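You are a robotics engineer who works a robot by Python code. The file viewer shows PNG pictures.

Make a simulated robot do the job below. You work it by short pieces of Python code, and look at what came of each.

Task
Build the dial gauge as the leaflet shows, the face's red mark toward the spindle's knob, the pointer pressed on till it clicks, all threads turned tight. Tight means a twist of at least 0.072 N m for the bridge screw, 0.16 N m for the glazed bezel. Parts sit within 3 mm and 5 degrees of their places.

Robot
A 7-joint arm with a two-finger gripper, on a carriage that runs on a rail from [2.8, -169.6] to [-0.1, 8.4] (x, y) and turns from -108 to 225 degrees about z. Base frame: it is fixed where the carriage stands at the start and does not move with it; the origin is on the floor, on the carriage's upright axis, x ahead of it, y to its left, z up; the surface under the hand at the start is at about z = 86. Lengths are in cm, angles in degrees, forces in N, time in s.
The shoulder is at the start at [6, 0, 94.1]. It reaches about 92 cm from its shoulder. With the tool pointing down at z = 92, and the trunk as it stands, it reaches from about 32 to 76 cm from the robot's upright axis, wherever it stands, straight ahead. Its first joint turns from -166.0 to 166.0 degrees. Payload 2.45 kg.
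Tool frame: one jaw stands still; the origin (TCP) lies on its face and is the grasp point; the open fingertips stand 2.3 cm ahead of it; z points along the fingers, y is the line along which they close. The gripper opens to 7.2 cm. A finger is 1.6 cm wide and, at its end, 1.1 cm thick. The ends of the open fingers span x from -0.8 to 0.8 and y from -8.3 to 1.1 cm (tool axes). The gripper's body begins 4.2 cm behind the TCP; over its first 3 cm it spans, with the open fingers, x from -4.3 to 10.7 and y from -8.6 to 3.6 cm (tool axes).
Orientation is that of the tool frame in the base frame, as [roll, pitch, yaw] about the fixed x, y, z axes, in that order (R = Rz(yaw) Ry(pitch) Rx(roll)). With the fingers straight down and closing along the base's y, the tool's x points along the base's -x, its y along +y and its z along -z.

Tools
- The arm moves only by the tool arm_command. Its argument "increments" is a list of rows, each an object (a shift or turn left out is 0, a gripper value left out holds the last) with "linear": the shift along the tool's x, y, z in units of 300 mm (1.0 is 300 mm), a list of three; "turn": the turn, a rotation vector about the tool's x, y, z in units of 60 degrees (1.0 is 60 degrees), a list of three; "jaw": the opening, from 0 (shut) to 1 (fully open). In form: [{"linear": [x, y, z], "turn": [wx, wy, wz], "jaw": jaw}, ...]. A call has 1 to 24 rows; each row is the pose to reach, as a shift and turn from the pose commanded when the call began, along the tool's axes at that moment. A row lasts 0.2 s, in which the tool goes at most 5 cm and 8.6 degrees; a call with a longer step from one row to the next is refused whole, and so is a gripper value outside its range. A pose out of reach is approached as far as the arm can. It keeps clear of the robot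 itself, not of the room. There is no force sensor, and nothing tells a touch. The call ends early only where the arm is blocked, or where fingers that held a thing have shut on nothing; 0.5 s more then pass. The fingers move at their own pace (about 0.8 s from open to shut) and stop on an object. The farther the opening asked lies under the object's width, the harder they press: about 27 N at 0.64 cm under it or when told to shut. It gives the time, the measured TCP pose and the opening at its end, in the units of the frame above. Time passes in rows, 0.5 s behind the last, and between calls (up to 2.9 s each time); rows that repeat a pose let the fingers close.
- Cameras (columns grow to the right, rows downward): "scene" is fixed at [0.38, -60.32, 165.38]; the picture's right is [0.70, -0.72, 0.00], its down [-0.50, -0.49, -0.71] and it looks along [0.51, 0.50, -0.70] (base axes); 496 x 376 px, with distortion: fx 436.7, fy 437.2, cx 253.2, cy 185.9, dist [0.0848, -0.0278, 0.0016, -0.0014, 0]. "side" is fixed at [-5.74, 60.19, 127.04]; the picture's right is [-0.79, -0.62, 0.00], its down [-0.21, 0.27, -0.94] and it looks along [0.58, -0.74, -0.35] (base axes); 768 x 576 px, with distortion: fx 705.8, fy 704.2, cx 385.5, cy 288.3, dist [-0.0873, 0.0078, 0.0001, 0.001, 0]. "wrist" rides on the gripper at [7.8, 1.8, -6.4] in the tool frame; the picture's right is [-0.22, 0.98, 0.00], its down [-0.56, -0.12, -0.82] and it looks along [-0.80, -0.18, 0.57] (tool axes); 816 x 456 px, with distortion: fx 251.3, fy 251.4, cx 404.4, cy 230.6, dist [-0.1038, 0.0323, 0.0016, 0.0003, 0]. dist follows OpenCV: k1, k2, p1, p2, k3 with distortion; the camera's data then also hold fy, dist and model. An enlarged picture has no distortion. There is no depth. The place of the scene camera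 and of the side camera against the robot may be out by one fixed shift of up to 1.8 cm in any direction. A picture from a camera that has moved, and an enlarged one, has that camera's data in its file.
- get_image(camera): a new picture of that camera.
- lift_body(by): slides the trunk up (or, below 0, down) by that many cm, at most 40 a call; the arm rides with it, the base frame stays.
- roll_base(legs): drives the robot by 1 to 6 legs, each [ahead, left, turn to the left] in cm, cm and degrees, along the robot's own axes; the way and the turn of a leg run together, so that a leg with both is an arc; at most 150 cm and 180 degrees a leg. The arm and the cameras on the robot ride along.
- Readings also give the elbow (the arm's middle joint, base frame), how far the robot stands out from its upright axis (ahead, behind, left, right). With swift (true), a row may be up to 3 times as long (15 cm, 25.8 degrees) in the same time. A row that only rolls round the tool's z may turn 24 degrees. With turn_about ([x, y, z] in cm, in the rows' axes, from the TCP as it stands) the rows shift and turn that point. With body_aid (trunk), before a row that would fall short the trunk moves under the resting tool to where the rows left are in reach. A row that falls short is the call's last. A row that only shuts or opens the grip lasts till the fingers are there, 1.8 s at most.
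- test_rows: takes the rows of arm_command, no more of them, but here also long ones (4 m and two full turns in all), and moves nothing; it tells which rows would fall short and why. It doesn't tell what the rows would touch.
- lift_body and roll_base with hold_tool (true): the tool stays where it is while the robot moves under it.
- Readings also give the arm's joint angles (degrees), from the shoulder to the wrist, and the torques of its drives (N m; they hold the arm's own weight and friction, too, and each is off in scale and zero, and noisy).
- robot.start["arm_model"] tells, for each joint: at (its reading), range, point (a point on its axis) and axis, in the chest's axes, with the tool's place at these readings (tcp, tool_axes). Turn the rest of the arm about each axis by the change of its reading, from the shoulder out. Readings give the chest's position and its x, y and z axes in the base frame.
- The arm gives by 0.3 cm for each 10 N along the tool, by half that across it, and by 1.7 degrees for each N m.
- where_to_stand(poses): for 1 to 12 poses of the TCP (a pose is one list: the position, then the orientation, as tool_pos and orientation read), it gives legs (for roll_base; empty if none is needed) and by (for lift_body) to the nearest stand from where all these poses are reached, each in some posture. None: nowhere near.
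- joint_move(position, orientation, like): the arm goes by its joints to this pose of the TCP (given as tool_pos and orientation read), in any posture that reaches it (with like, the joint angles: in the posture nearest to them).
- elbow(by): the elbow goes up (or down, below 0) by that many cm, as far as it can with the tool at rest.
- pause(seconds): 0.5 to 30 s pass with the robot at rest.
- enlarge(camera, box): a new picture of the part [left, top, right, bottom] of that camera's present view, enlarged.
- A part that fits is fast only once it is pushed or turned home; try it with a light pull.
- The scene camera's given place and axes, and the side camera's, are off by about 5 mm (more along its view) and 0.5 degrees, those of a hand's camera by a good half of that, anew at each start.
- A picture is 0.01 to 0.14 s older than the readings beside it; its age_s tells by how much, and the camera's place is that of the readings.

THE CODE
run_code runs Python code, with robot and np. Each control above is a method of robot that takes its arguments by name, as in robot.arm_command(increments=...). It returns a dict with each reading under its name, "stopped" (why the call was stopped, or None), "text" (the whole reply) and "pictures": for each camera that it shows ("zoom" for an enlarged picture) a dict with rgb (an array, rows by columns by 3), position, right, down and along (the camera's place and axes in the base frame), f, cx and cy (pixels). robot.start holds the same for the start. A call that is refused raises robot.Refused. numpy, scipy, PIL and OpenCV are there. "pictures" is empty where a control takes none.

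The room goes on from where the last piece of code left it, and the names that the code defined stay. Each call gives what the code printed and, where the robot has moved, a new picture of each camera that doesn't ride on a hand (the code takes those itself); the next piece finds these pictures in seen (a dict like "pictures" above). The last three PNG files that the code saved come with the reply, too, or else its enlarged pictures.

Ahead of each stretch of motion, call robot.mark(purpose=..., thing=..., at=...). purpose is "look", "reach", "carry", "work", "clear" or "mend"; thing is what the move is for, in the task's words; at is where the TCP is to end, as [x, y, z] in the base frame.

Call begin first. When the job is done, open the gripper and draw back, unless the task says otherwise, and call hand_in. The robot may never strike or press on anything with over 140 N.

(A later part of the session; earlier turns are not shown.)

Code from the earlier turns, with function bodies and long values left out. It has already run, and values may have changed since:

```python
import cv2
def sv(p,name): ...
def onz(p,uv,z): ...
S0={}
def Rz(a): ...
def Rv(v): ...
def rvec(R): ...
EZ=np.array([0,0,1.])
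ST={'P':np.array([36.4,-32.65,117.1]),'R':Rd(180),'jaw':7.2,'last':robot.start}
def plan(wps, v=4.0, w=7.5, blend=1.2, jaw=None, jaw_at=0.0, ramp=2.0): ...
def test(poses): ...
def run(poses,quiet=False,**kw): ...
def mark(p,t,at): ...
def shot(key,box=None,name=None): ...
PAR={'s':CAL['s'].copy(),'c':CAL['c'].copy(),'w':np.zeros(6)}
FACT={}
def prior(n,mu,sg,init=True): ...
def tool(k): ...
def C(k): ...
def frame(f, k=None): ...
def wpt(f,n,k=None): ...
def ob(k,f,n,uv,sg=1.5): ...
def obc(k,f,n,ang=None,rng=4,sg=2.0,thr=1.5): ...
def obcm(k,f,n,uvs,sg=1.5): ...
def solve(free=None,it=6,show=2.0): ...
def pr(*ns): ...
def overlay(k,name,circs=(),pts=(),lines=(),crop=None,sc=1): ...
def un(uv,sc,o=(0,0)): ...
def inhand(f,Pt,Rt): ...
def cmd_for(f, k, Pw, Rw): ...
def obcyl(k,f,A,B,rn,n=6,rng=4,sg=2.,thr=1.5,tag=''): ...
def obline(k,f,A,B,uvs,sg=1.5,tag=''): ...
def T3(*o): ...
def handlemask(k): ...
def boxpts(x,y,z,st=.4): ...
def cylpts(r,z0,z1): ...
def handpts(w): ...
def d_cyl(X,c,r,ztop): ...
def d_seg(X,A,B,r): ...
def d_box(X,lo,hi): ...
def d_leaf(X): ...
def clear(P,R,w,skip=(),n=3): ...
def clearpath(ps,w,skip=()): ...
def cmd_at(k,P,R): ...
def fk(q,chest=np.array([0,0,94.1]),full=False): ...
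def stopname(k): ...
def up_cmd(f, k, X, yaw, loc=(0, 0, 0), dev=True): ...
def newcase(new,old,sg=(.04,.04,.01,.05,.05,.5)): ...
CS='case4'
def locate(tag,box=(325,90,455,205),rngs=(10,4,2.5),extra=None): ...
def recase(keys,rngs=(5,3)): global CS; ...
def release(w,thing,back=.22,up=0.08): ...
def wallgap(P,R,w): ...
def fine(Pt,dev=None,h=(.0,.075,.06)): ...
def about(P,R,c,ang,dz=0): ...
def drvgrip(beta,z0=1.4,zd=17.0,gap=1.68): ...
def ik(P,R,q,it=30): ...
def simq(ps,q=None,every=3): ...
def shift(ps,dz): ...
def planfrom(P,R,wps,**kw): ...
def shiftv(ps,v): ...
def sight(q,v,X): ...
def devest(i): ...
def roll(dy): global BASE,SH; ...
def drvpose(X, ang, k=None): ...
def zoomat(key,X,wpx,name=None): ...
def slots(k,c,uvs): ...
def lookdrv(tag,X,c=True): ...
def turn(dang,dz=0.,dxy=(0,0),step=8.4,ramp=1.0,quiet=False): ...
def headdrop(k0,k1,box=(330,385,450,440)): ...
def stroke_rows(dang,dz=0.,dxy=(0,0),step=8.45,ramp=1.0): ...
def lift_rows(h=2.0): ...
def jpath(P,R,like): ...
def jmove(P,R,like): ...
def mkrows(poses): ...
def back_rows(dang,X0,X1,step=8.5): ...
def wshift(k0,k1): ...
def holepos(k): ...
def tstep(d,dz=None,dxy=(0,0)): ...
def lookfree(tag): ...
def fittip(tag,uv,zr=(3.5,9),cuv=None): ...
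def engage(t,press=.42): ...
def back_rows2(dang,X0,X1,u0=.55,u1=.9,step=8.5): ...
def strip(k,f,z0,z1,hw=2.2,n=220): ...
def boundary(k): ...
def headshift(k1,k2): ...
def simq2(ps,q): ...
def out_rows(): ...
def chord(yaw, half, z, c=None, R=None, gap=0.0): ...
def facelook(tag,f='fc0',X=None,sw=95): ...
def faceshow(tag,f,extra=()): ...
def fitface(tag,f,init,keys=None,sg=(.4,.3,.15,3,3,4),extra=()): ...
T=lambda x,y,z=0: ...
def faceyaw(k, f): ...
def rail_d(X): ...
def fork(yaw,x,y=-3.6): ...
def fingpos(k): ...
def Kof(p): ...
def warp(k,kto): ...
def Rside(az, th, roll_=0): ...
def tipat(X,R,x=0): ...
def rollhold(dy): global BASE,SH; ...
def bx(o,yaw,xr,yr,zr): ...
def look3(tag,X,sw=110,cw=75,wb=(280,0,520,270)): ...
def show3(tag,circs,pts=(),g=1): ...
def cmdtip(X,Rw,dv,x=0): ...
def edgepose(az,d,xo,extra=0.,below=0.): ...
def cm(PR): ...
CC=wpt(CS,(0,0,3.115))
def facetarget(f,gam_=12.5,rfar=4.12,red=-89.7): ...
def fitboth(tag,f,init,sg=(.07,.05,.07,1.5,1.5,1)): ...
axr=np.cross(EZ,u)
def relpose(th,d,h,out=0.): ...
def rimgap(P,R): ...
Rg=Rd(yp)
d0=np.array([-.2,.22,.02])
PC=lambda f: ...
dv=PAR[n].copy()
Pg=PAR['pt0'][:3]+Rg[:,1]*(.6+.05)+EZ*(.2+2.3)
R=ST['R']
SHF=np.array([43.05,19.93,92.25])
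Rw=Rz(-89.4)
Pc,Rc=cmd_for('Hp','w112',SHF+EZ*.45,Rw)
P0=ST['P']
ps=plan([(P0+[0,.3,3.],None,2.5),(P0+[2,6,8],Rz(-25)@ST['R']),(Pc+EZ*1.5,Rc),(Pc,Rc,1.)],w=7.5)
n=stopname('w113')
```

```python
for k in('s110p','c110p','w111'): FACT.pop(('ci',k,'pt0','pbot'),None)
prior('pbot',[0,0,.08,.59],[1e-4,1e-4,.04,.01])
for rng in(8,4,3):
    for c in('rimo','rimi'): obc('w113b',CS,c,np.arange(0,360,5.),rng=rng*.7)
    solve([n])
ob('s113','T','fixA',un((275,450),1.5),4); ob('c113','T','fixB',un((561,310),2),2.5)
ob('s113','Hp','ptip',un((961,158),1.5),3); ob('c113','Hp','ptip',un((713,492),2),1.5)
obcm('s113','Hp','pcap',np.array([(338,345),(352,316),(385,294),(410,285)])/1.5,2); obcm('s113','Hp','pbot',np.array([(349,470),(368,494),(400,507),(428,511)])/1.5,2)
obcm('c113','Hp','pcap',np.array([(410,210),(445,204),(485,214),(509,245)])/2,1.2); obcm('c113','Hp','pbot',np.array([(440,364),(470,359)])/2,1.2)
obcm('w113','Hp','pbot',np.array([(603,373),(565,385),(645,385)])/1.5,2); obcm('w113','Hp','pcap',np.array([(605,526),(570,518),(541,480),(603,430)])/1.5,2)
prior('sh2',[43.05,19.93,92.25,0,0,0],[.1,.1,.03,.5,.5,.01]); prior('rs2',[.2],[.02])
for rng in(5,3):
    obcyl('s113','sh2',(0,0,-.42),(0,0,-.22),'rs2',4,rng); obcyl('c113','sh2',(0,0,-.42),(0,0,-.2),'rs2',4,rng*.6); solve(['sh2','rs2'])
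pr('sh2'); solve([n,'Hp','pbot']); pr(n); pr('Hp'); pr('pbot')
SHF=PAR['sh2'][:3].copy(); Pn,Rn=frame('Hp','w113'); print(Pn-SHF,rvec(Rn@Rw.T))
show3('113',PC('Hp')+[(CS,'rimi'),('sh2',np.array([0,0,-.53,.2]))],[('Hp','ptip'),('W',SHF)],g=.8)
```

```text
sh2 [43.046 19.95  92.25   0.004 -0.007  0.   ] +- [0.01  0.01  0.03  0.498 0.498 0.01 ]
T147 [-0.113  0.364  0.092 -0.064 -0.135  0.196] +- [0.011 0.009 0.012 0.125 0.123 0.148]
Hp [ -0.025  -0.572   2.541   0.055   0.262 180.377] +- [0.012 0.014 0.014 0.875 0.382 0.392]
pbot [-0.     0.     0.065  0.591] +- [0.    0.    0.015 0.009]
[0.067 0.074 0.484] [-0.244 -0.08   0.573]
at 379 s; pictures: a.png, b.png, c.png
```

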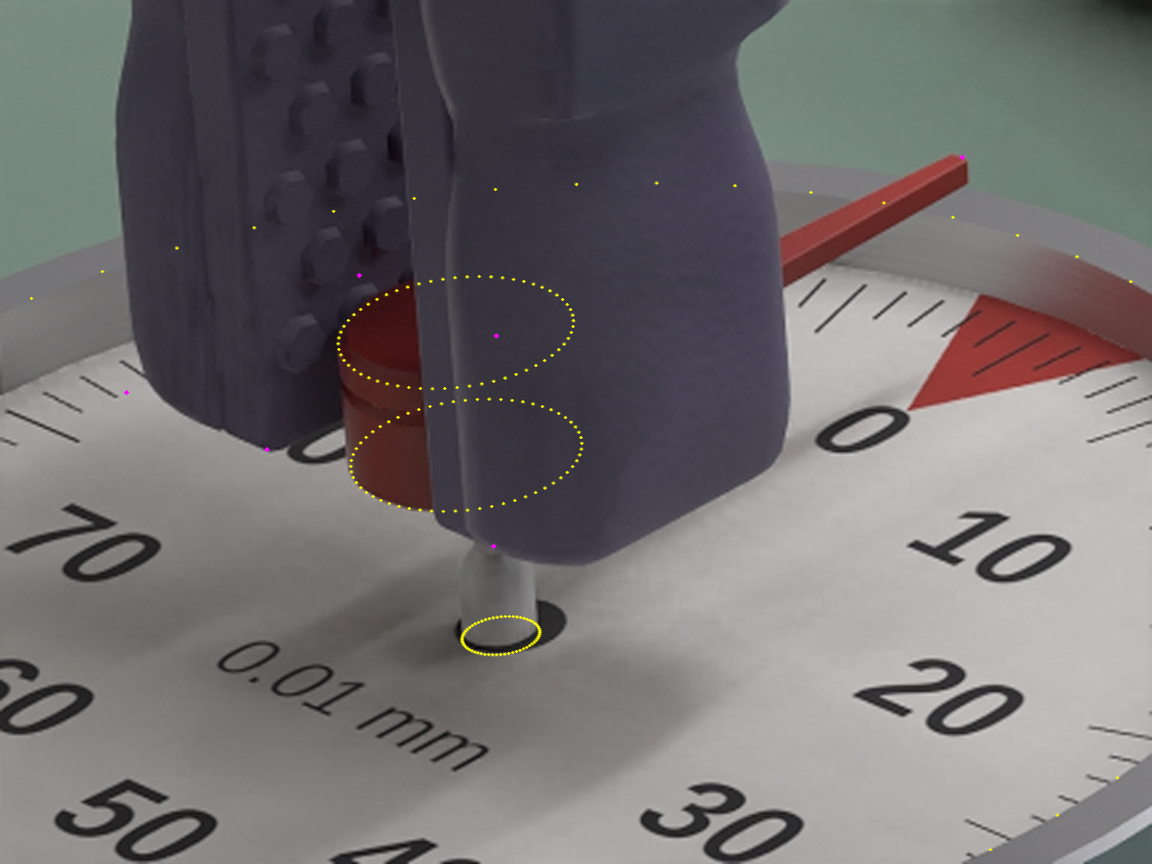

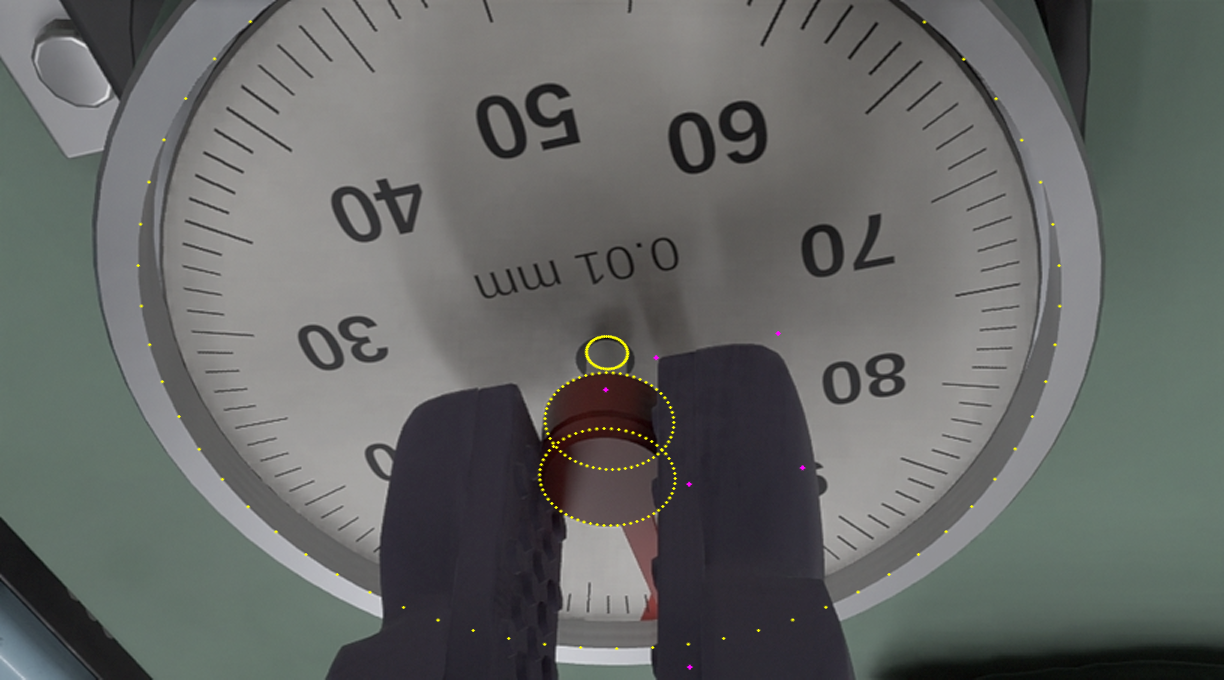

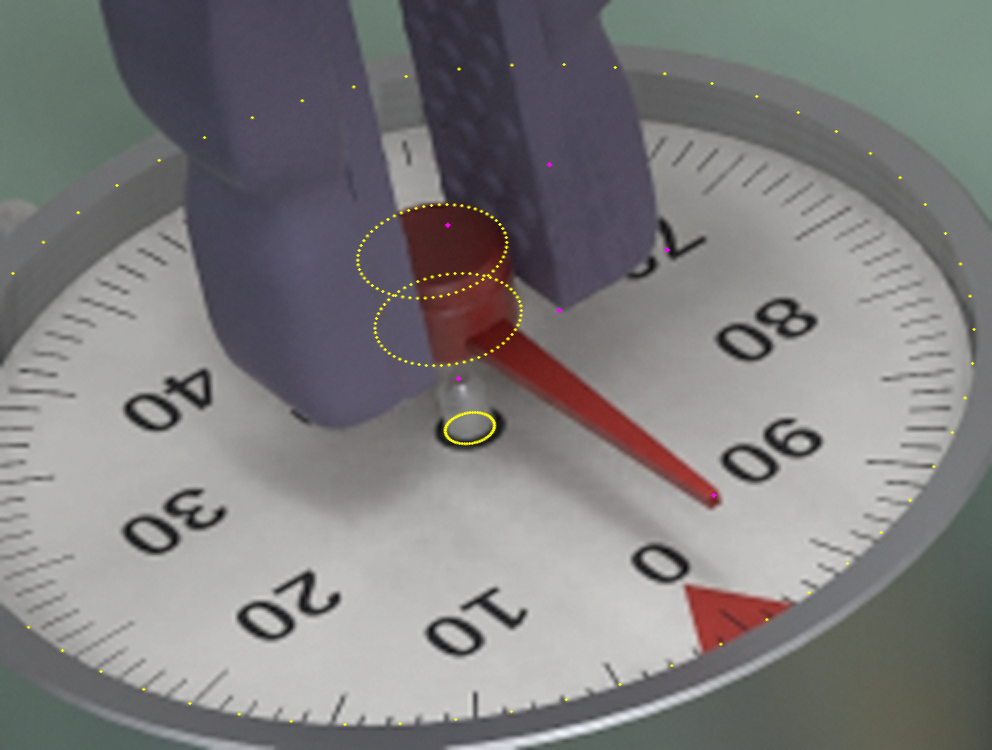

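```python
P0=ST['P']+[-.08,-.09,0]; R=ST['R']
run([(P0-EZ*z,R,None) for z in(.2,.42,.6,.75,.87)])
def ptrlook(tag,prev):
    look3(tag,SHF+[0,-.6,.4],sw=60,cw=32,wb=(340,100,450,230)); shot('w'+tag+'b',[290,30,510,260]); n=stopname('w'+tag); prior(n,PAR[n]+[0,.2,.08,0,0,0],[.1,.1,.15]+[.15]*3); solve([n])
    for rng in(8,4,3):
        for c in('rimo','rimi'): obc('w'+tag+'b',CS,c,np.arange(0,360,5.),rng=rng*.7)
        solve([n])
    pr(n); print(wpt('Hp',(0,0,.04),'w'+tag)-SHF); show3(tag,PC('Hp')+[(CS,'rimi')],[('Hp','ptip')],g=.8)
ptrlook('114',None)
```

```text
cmd [43.712 19.603 94.315] err [-0.112  0.267  0.095] [-0.182 -0.103  0.4  ] w 1.15 q [-42.9, 17.7, -21.8, 116.5, -5.9, 55.1, 90.6] tq [-0.83, -17.37, 0.99, -10.51, 0.03, -0.05, 0.27] n 5
T148 [-0.126  0.325  0.148 -0.011 -0.13   0.229] +- [0.01  0.008 0.014 0.127 0.121 0.15 ]
[-0.026 -0.053 -0.29 ]
at 380 s; pictures: scene, side, a.png, b.png, c.png
```

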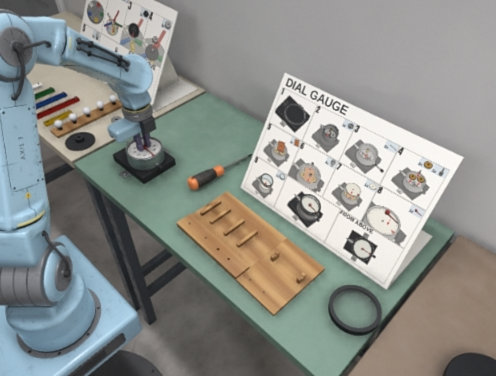

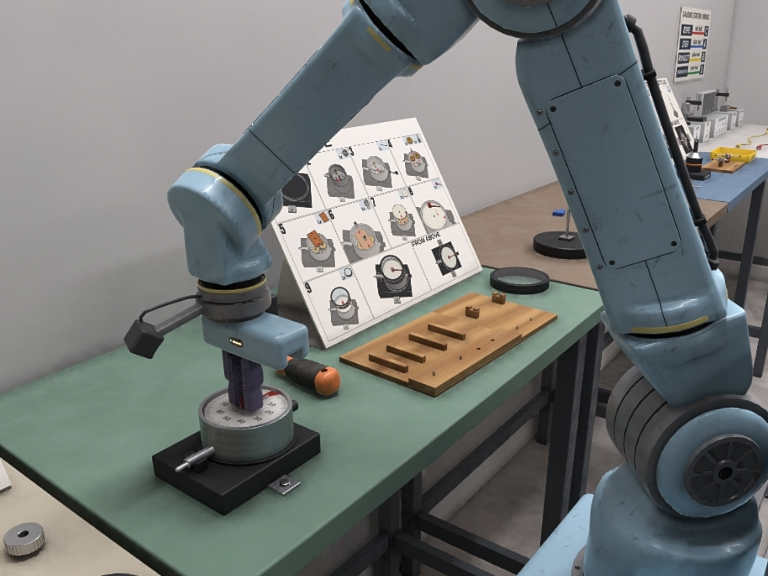

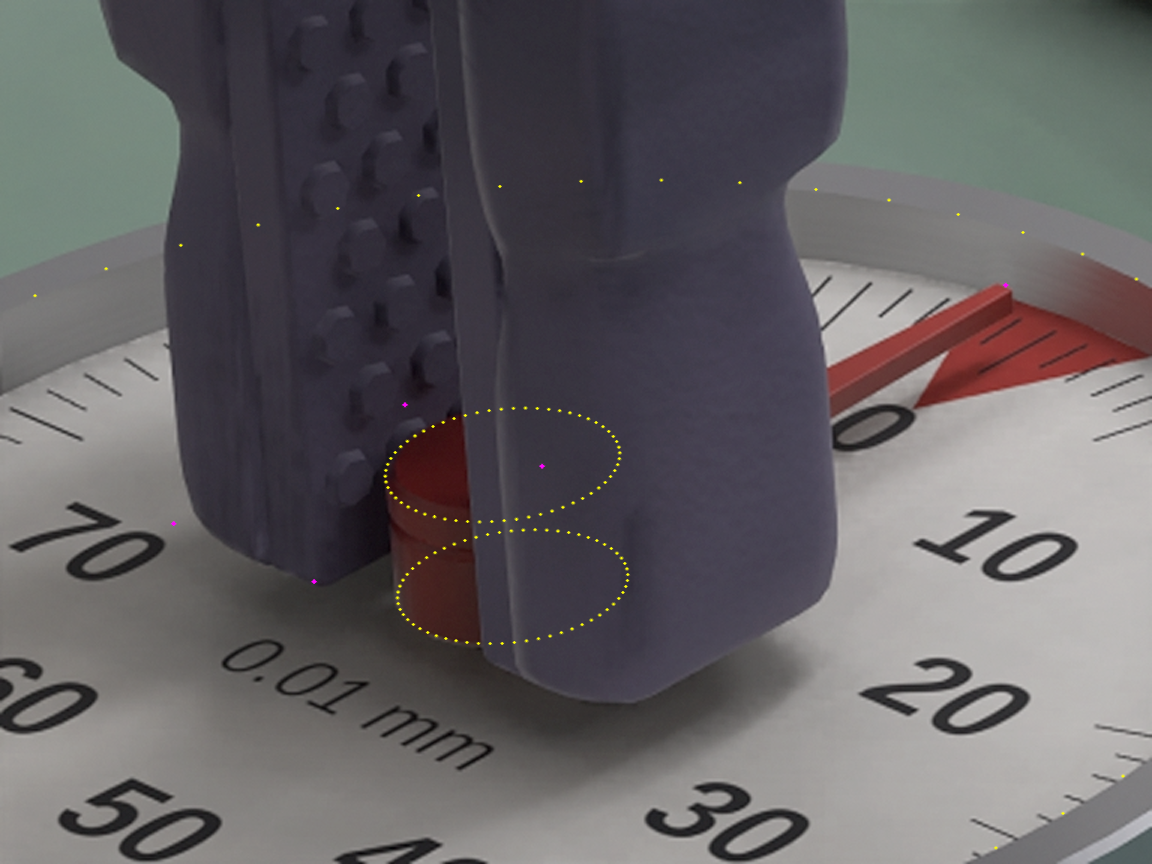

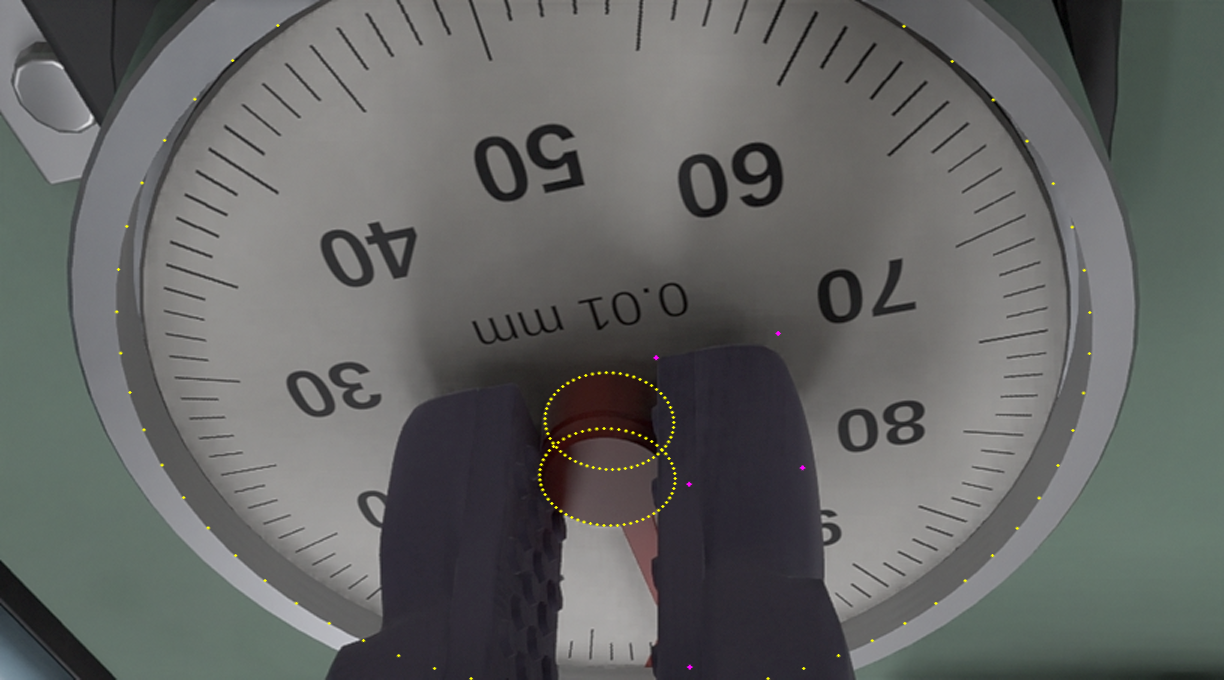

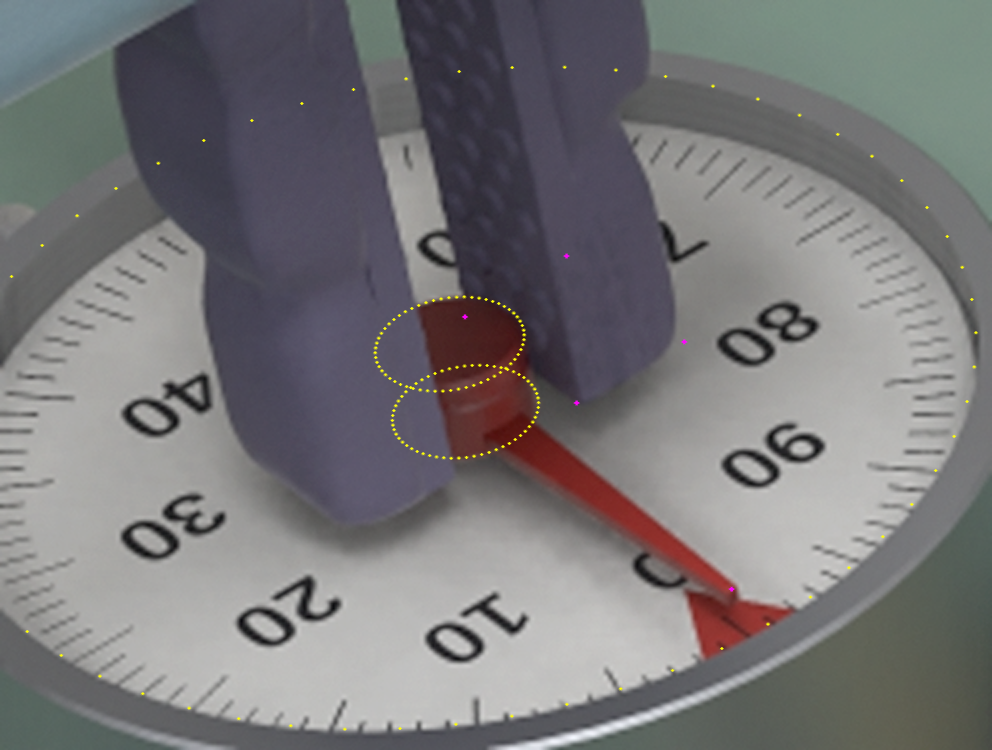

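```python
P0=ST['P']+[.02,.04,0]; mark('work','pointer',P0-EZ*.25)
run([(P0-EZ*z,R,None) for z in(.15,.32,.5,.65,.72)])
ptrlook('115',None)
```

```text
cmd [43.732 19.643 93.595] err [-0.062  0.307  0.665] [-0.081 -0.202  0.3  ] w 1.15 q [-42.7, 17.9, -21.7, 116.6, -5.5, 54.8, 90.5] tq [-0.81, -11.45, 1.41, -5.3, -0.14, -0.02, 0.22] n 5
T149 [-0.123  0.328  0.716  0.053 -0.122  0.142] +- [0.01  0.009 0.013 0.127 0.123 0.15 ]
[-0.003 -0.006 -0.441]
at 381 s; pictures: scene, side, a.png, b.png, c.png
```

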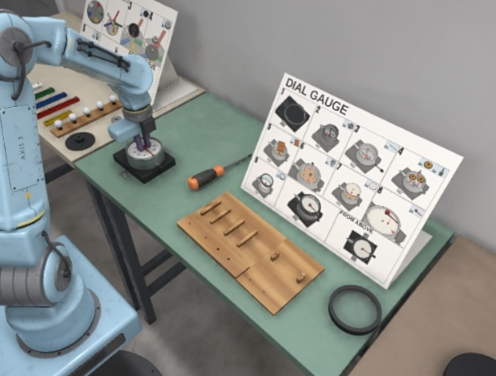

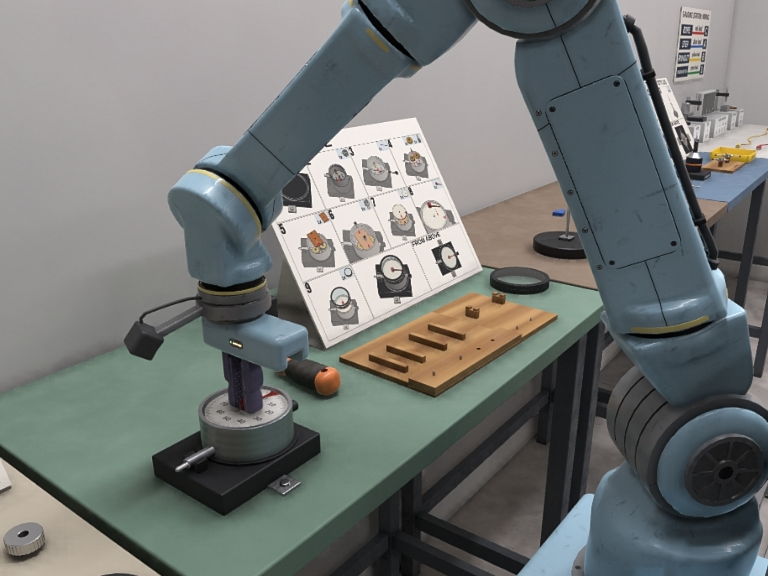

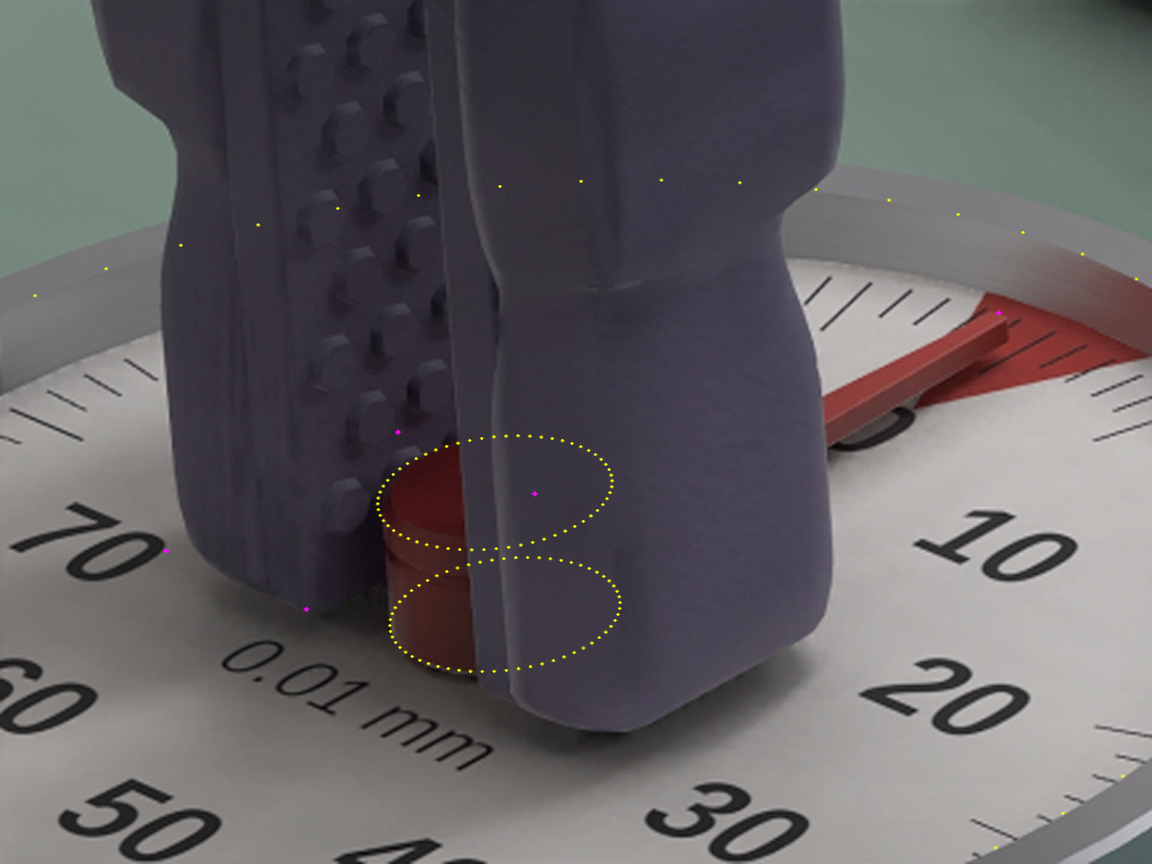

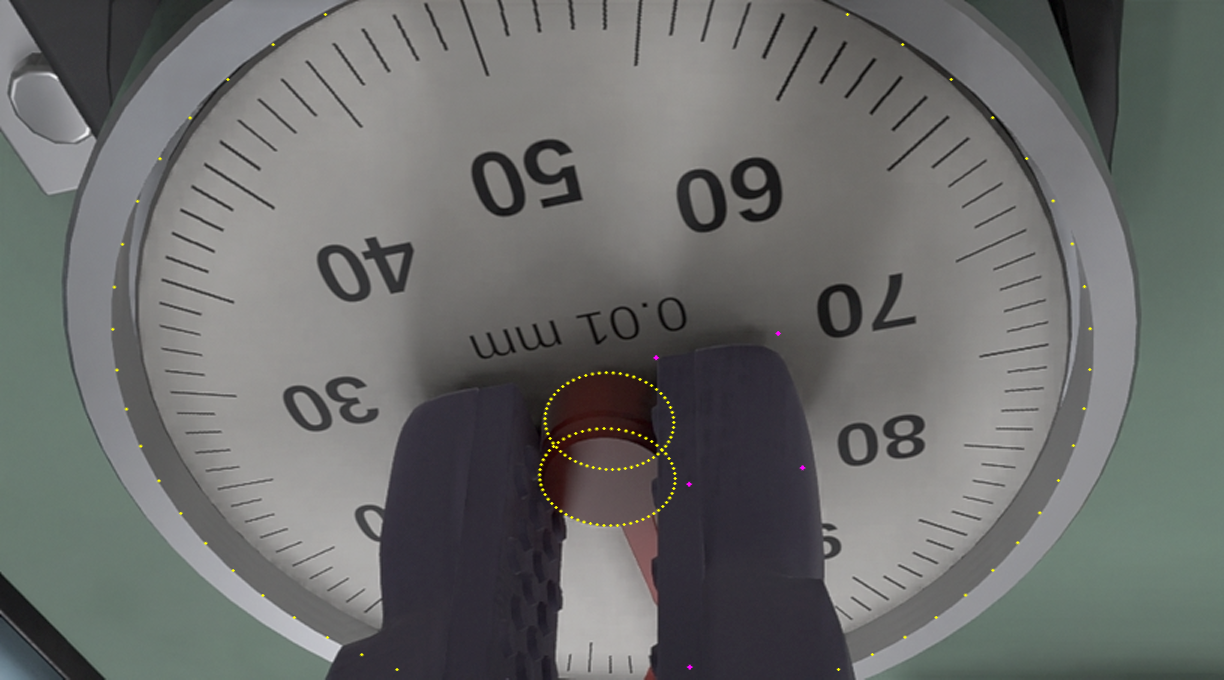

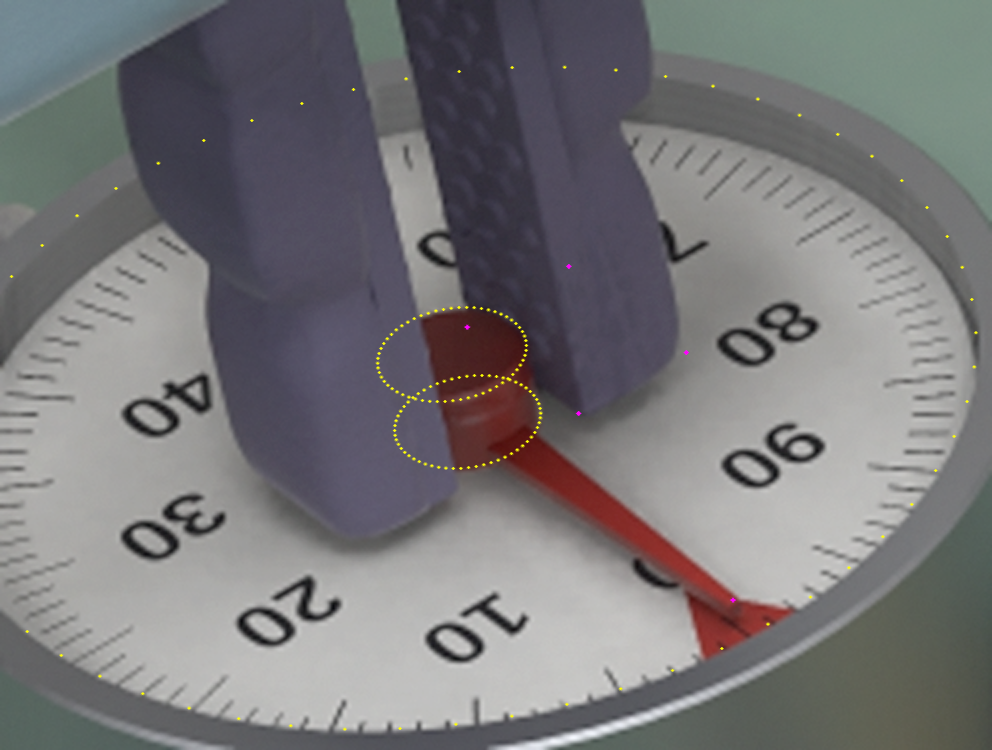

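```python
P0=ST['P'].copy(); mark('work','pointer',P0+EZ*.95)
run([(P0+EZ*z,R,None) for z in(.3,.6,.82,.96)])
ptrlook('116',None)
def shiftof(k1,k2,b):
    a=S0[k1]['rgb'].astype(np.float32)[...,1][b[1]:b[3],b[0]:b[2]].copy(); c=S0[k2]['rgb'].astype(np.float32)[...,1].copy()
    r=cv2.matchTemplate(c,a,cv2.TM_CCOEFF_NORMED); m=np.full(r.shape,-1.); m[max(0,b[1]-35):b[1]+35,max(0,b[0]-20):b[0]+20]=0; v,u=np.unravel_index((r+m*2).argmax(),r.shape); W=np.array([[1,0,u],[0,1,v]],np.float32)
    cc,W=cv2.findTransformECC(a,c,W,cv2.MOTION_TRANSLATION,(3,60,1e-5),None,3); return np.round(W[:,2]-b[:2],1),round(cc,2)
for k in('s114','s116'): print(k,'face',shiftof('s115',k,(130,420,340,520)),shiftof('s115',k,(600,330,730,490)),'finger',shiftof('s115',k,(115,300,240,410)))
```

```text
cmd [43.732 19.643 94.555] err [ 0.038  0.397 -0.115] [-0.182 -0.103  0.3  ] w 1.15 q [-42.9, 17.6, -21.8, 116.4, -6.0, 55.3, 90.6] tq [-1.61, -20.66, 0.39, -12.97, -0.1, 0.2, 0.29] n 4
T150 [-0.12   0.32  -0.136 -0.005 -0.113  0.192] +- [0.009 0.008 0.014 0.127 0.121 0.15 ]
[-0.    -0.017 -0.333]
s114 face (array([ 0.1, -0.3]), 0.99) (array([ 0. , -0.2]), 1.0) finger (array([  2.7, -18.7]), 0.96)
s116 face (array([ -0.7, -17.1]), 0.99) (array([ -0.3, -15.8]), 1.0) finger (array([ -2.7, -28.6]), 0.98)
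at 383 s; pictures: scene, side, a.png, b.png, c.png
```

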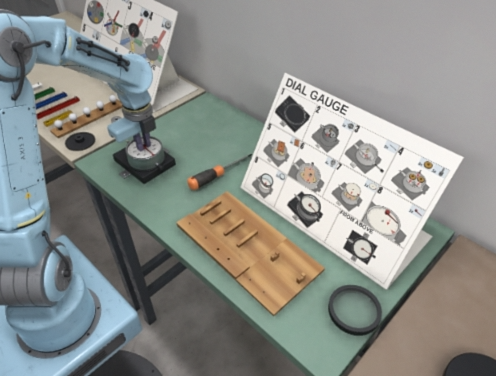

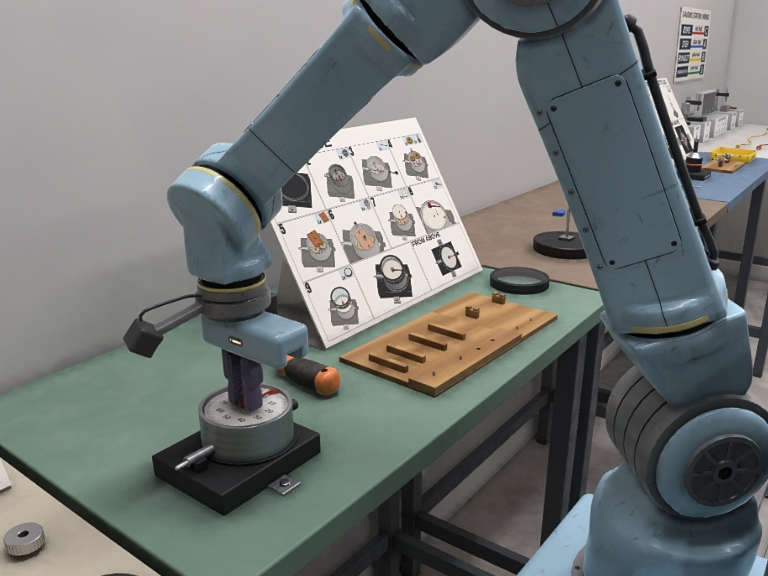

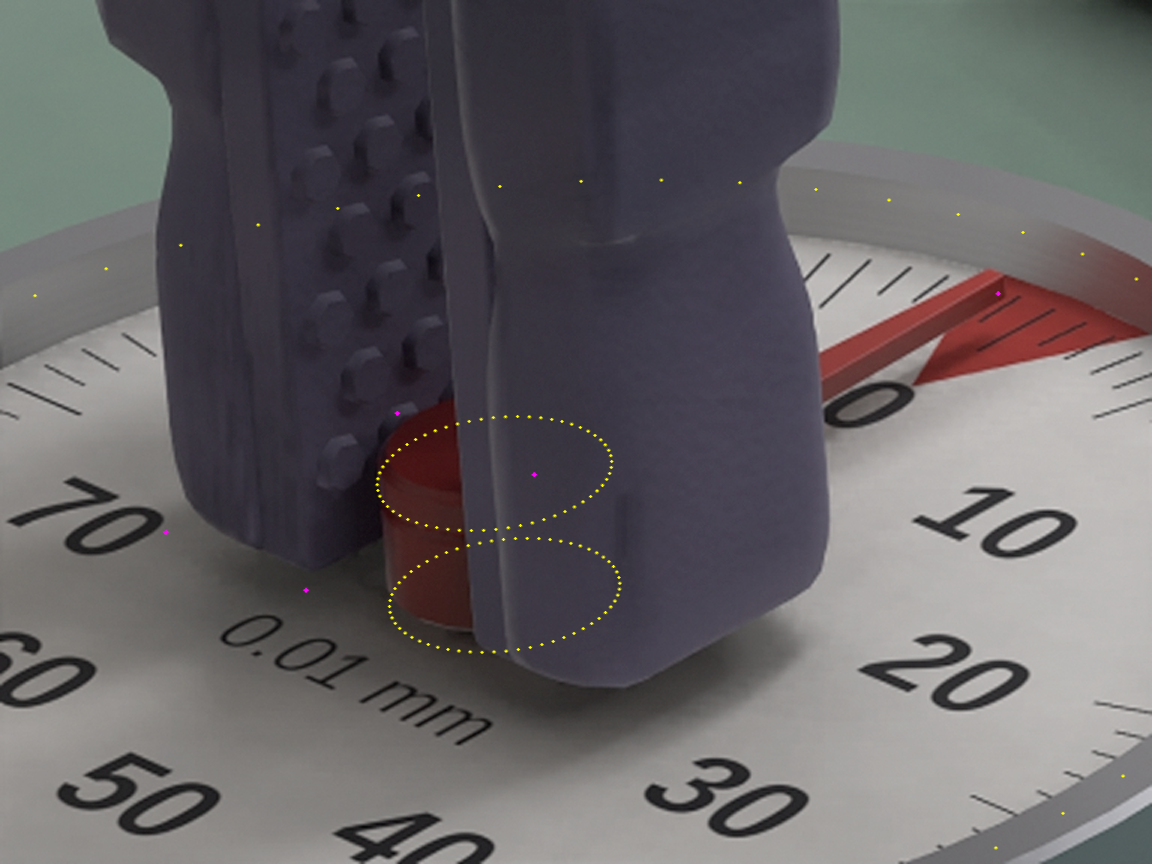

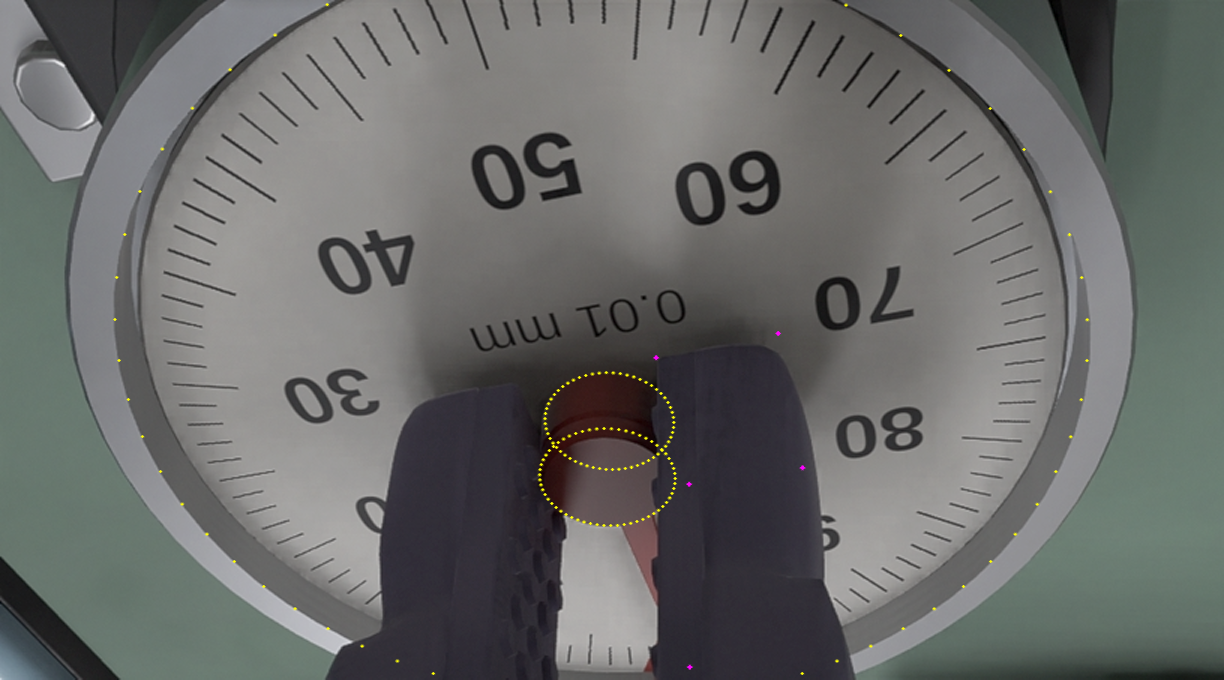

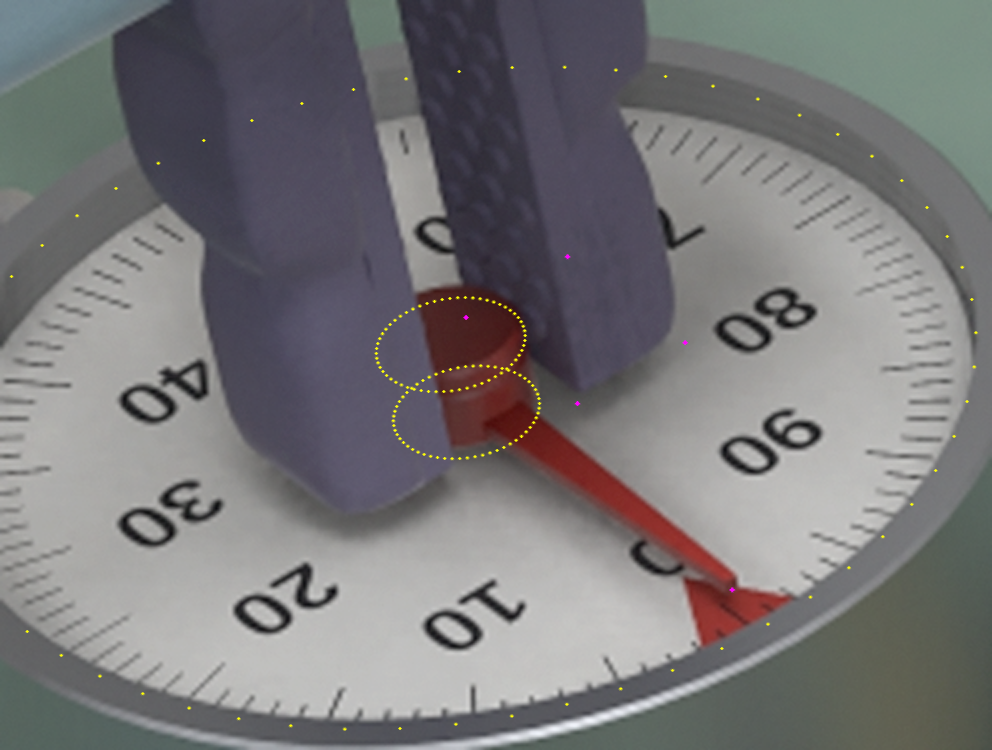

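```python
P0=ST['P'].copy(); P1=P0-EZ*.45
run([(P0-EZ*.2,R,None),(P0-EZ*.38,R,None),(P1,R,None)])
P2=P1+R[:,1]*.22+EZ*.2; mark('clear','pointer',P2+EZ*4)
ps=[(P1,R,1.9)]+planfrom(P1,R,[(P2,None,.3),(P2+EZ*1.5,None,1.5),(P2+[0,3,4.5],Rz(20)@R,3)],ramp=1.2); run(ps)
zoomat('s117',CC,130); zoomat('c117',CC,60); BZ=np.array([46.2,-43.8,87.55]); zoomat('s117b',BZ-EZ*.7,80); zoomat('c117b',BZ-EZ*.7,80); zoomat('c117e',[36,-43,86],130)
prior('bz0',[46.2,-43.8,85.95,0,0,0],[.4,.4,.04,.1,.1,.01]); prior('bzo',[0,0,1.6,5.03],[1e-4,1e-4,.1,.1]); prior('bzi',[0,0,1.6,4.22],[1e-4,1e-4,.1,.1]); prior('bzb',[0,0,0.02,5.03],[1e-4,1e-4,.01,.1])
BC=lambda f:[(f,'bzo'),(f,'bzi'),(f,'bzb')]
sv(S0['s117'],'a.png'); overlay('s117b','b.png',BC('bz0'),sc=1.5); overlay('c117b','c.png',BC('bz0'),sc=2.2)
```

```text
cmd [43.732 19.643 94.105] err [-0.062  0.347  0.265] [-0.081 -0.202  0.3  ] w 1.15 q [-42.8, 17.8, -21.7, 116.6, -5.6, 54.8, 90.6] tq [-0.28, -15.81, 1.0, -9.44, -0.14, -0.02, 0.19] n 3
cmd [43.952 22.645 98.805] err [-0.312  0.235  0.165] [-0.007 -0.217  0.2  ] w 1.88 q [-42.6, 15.5, -17.3, 109.8, -12.0, 64.9, 74.5] tq [-0.38, -17.4, 0.7, -11.74, -0.07, -0.02, 0.29] n 7
Traceback (most recent call last):
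  File "code193", line 5, in <module>
    zoomat('s117',CC,130); zoomat('c117',CC,60); BZ=np.array([46.2,-43.8,87.55]); zoomat('s117b',BZ-EZ*.7,80); zoomat('c117b',BZ-EZ*.7,80); zoomat('c117e',[36,-43,86],130)
                                                                                                                                            ~~~~~~^^^^^^^^^^^^^^^^^^^^^^^^^
  File "code79", line 4, in zoomat
    return shot(key,[u-wpx/2,v-h/2,u+wpx/2,v+h/2],name)
  File "code14", line 6, in shot
    p=Z(cam,box) if box is not None else robot.get_image(camera=cam)['pictures'][cam]
      ~^^^^^^^^^
  File "code7", line 35, in Z
    def Z(cam,box): return robot.enlarge(camera=cam,box=[float(b) for b in box])['pictures']['zoom']
                           ~~~~~~~~~~~~~^^^^^^^^^^^^^^^^^^^^^^^^^^^^^^^^^^^^^^^^
Refused: 392.5118669187839 is not a number from 0 to 376
at 386 s; pictures: scene, side, 775_zoom.png, 776_zoom.png, 777_zoom.png
```

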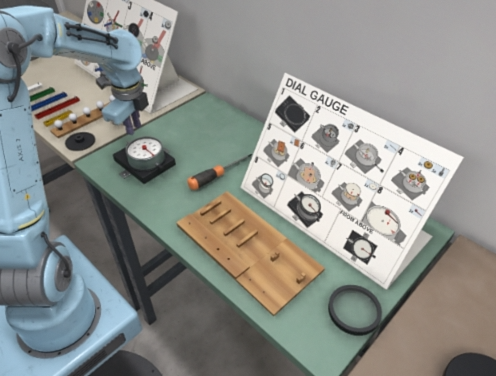

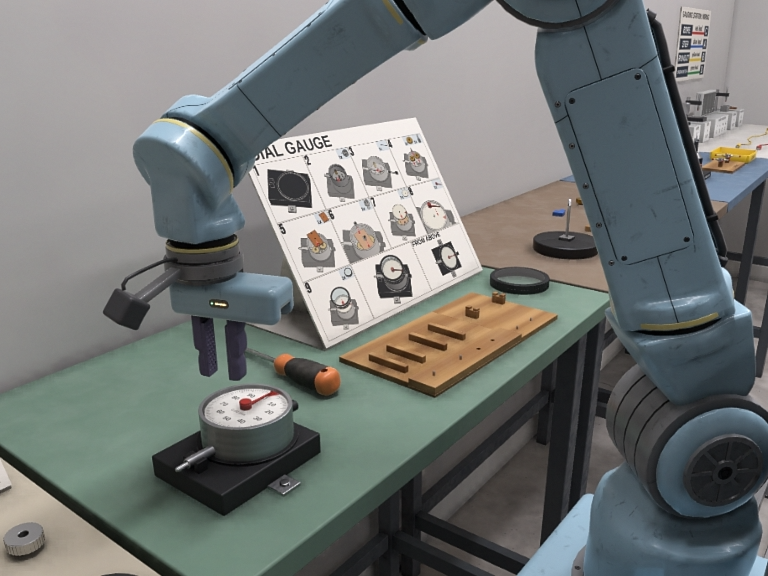

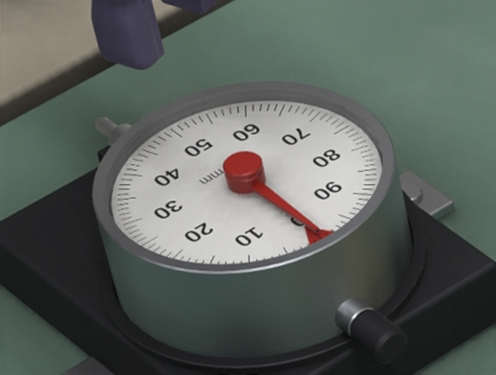

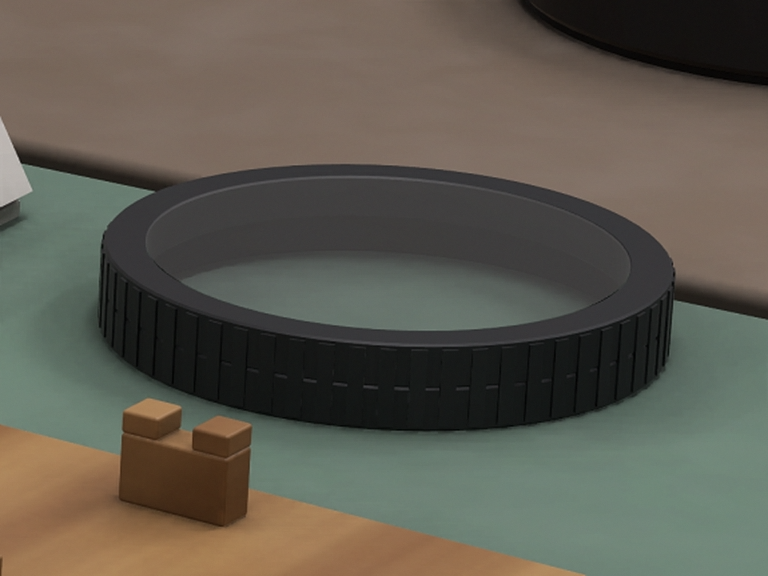

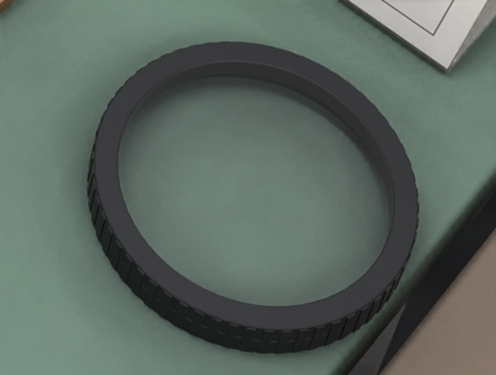

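```python
shot('c117e',[250,270,390,375]); zoomat('s117e',[33,-43,85],110)
prior('bz0',[46.2,-43.8,85.95,0,0,0],[.4,.4,.04,.1,.1,.01]); prior('bzo',[0,0,1.6,5.0],[1e-4,1e-4,.1,.1]); prior('bzi',[0,0,1.6,4.22],[1e-4,1e-4,.1,.1]); prior('bzb',[0,0,0.02,5.03],[1e-4,1e-4,.01,.1])
BC=lambda f:[(f,'bzo'),(f,'bzi'),(f,'bzb')]
obcm('s117b','bz0','bzi',[(146,238),(631,266),(360,176),(420,330),(230,303),(560,313),(200,199),(540,204)],2); obcm('c117b','bz0','bzi',[(118,165),(395,205),(230,61),(280,306),(170,264),(360,270),(150,92),(340,103)],1.2)
obcm('s117b','bz0','bzo',[(350,164),(190,181),(580,195),(420,346),(200,311),(600,319)],2); obcm('c117b','bz0','bzo',[(230,41),(330,72),(400,150),(140,70),(280,329),(150,280)],1.2)
obcm('s117b','bz0','bzb',[(420,431),(200,400),(600,408),(110,347),(665,366)],2); obcm('c117b','bz0','bzb',[(270,353),(180,328),(105,255),(345,335)],1.2)
fr=['bz0','bzo','bzi','bzb']; solve(fr)
for k in('s117b','c117b'):
    for c in('bzo','bzi'): obc(k,'bz0',c,rng=3)
solve(fr)
for m in fr: pr(m)
overlay('s117b','a.png',BC('bz0'),sc=1.3); sv(S0['s117e'],'b.png'); overlay('c117e','c.png',BC('bz0'),sc=2)
print(onz(C('c117b'),[(447,71),(345,0),(496,180),(335,375)],85.95))
```

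```text
big ('ci', 's117b', 'bz0', 'bzo') [ 0.156  0.065  1.652  0.244 -0.161 -3.431]
big ('ci', 'c117b', 'bz0', 'bzo') [ 0.281 -1.225 -2.248 -0.697  0.593  1.648]
bz0 [ 46.204 -43.887  85.947  -0.08    0.016  -0.   ] +- [0.008 0.01  0.024 0.062 0.069 0.01 ]
bzo [0.    0.    1.574 5.001] +- [0.    0.    0.025 0.008]
bzi [-0.    -0.     1.596  4.247] +- [0.    0.    0.025 0.008]
bzb [0.    0.    0.02  5.007] +- [0.    0.    0.01  0.022]
[[ 54.844 -45.771  85.95 ]
 [ 54.799 -41.815  85.95 ]
 [ 52.5   -49.079  85.95 ]
 [ 43.379 -49.14   85.95 ]]
at 386 s; pictures: a.png, b.png, c.png
```

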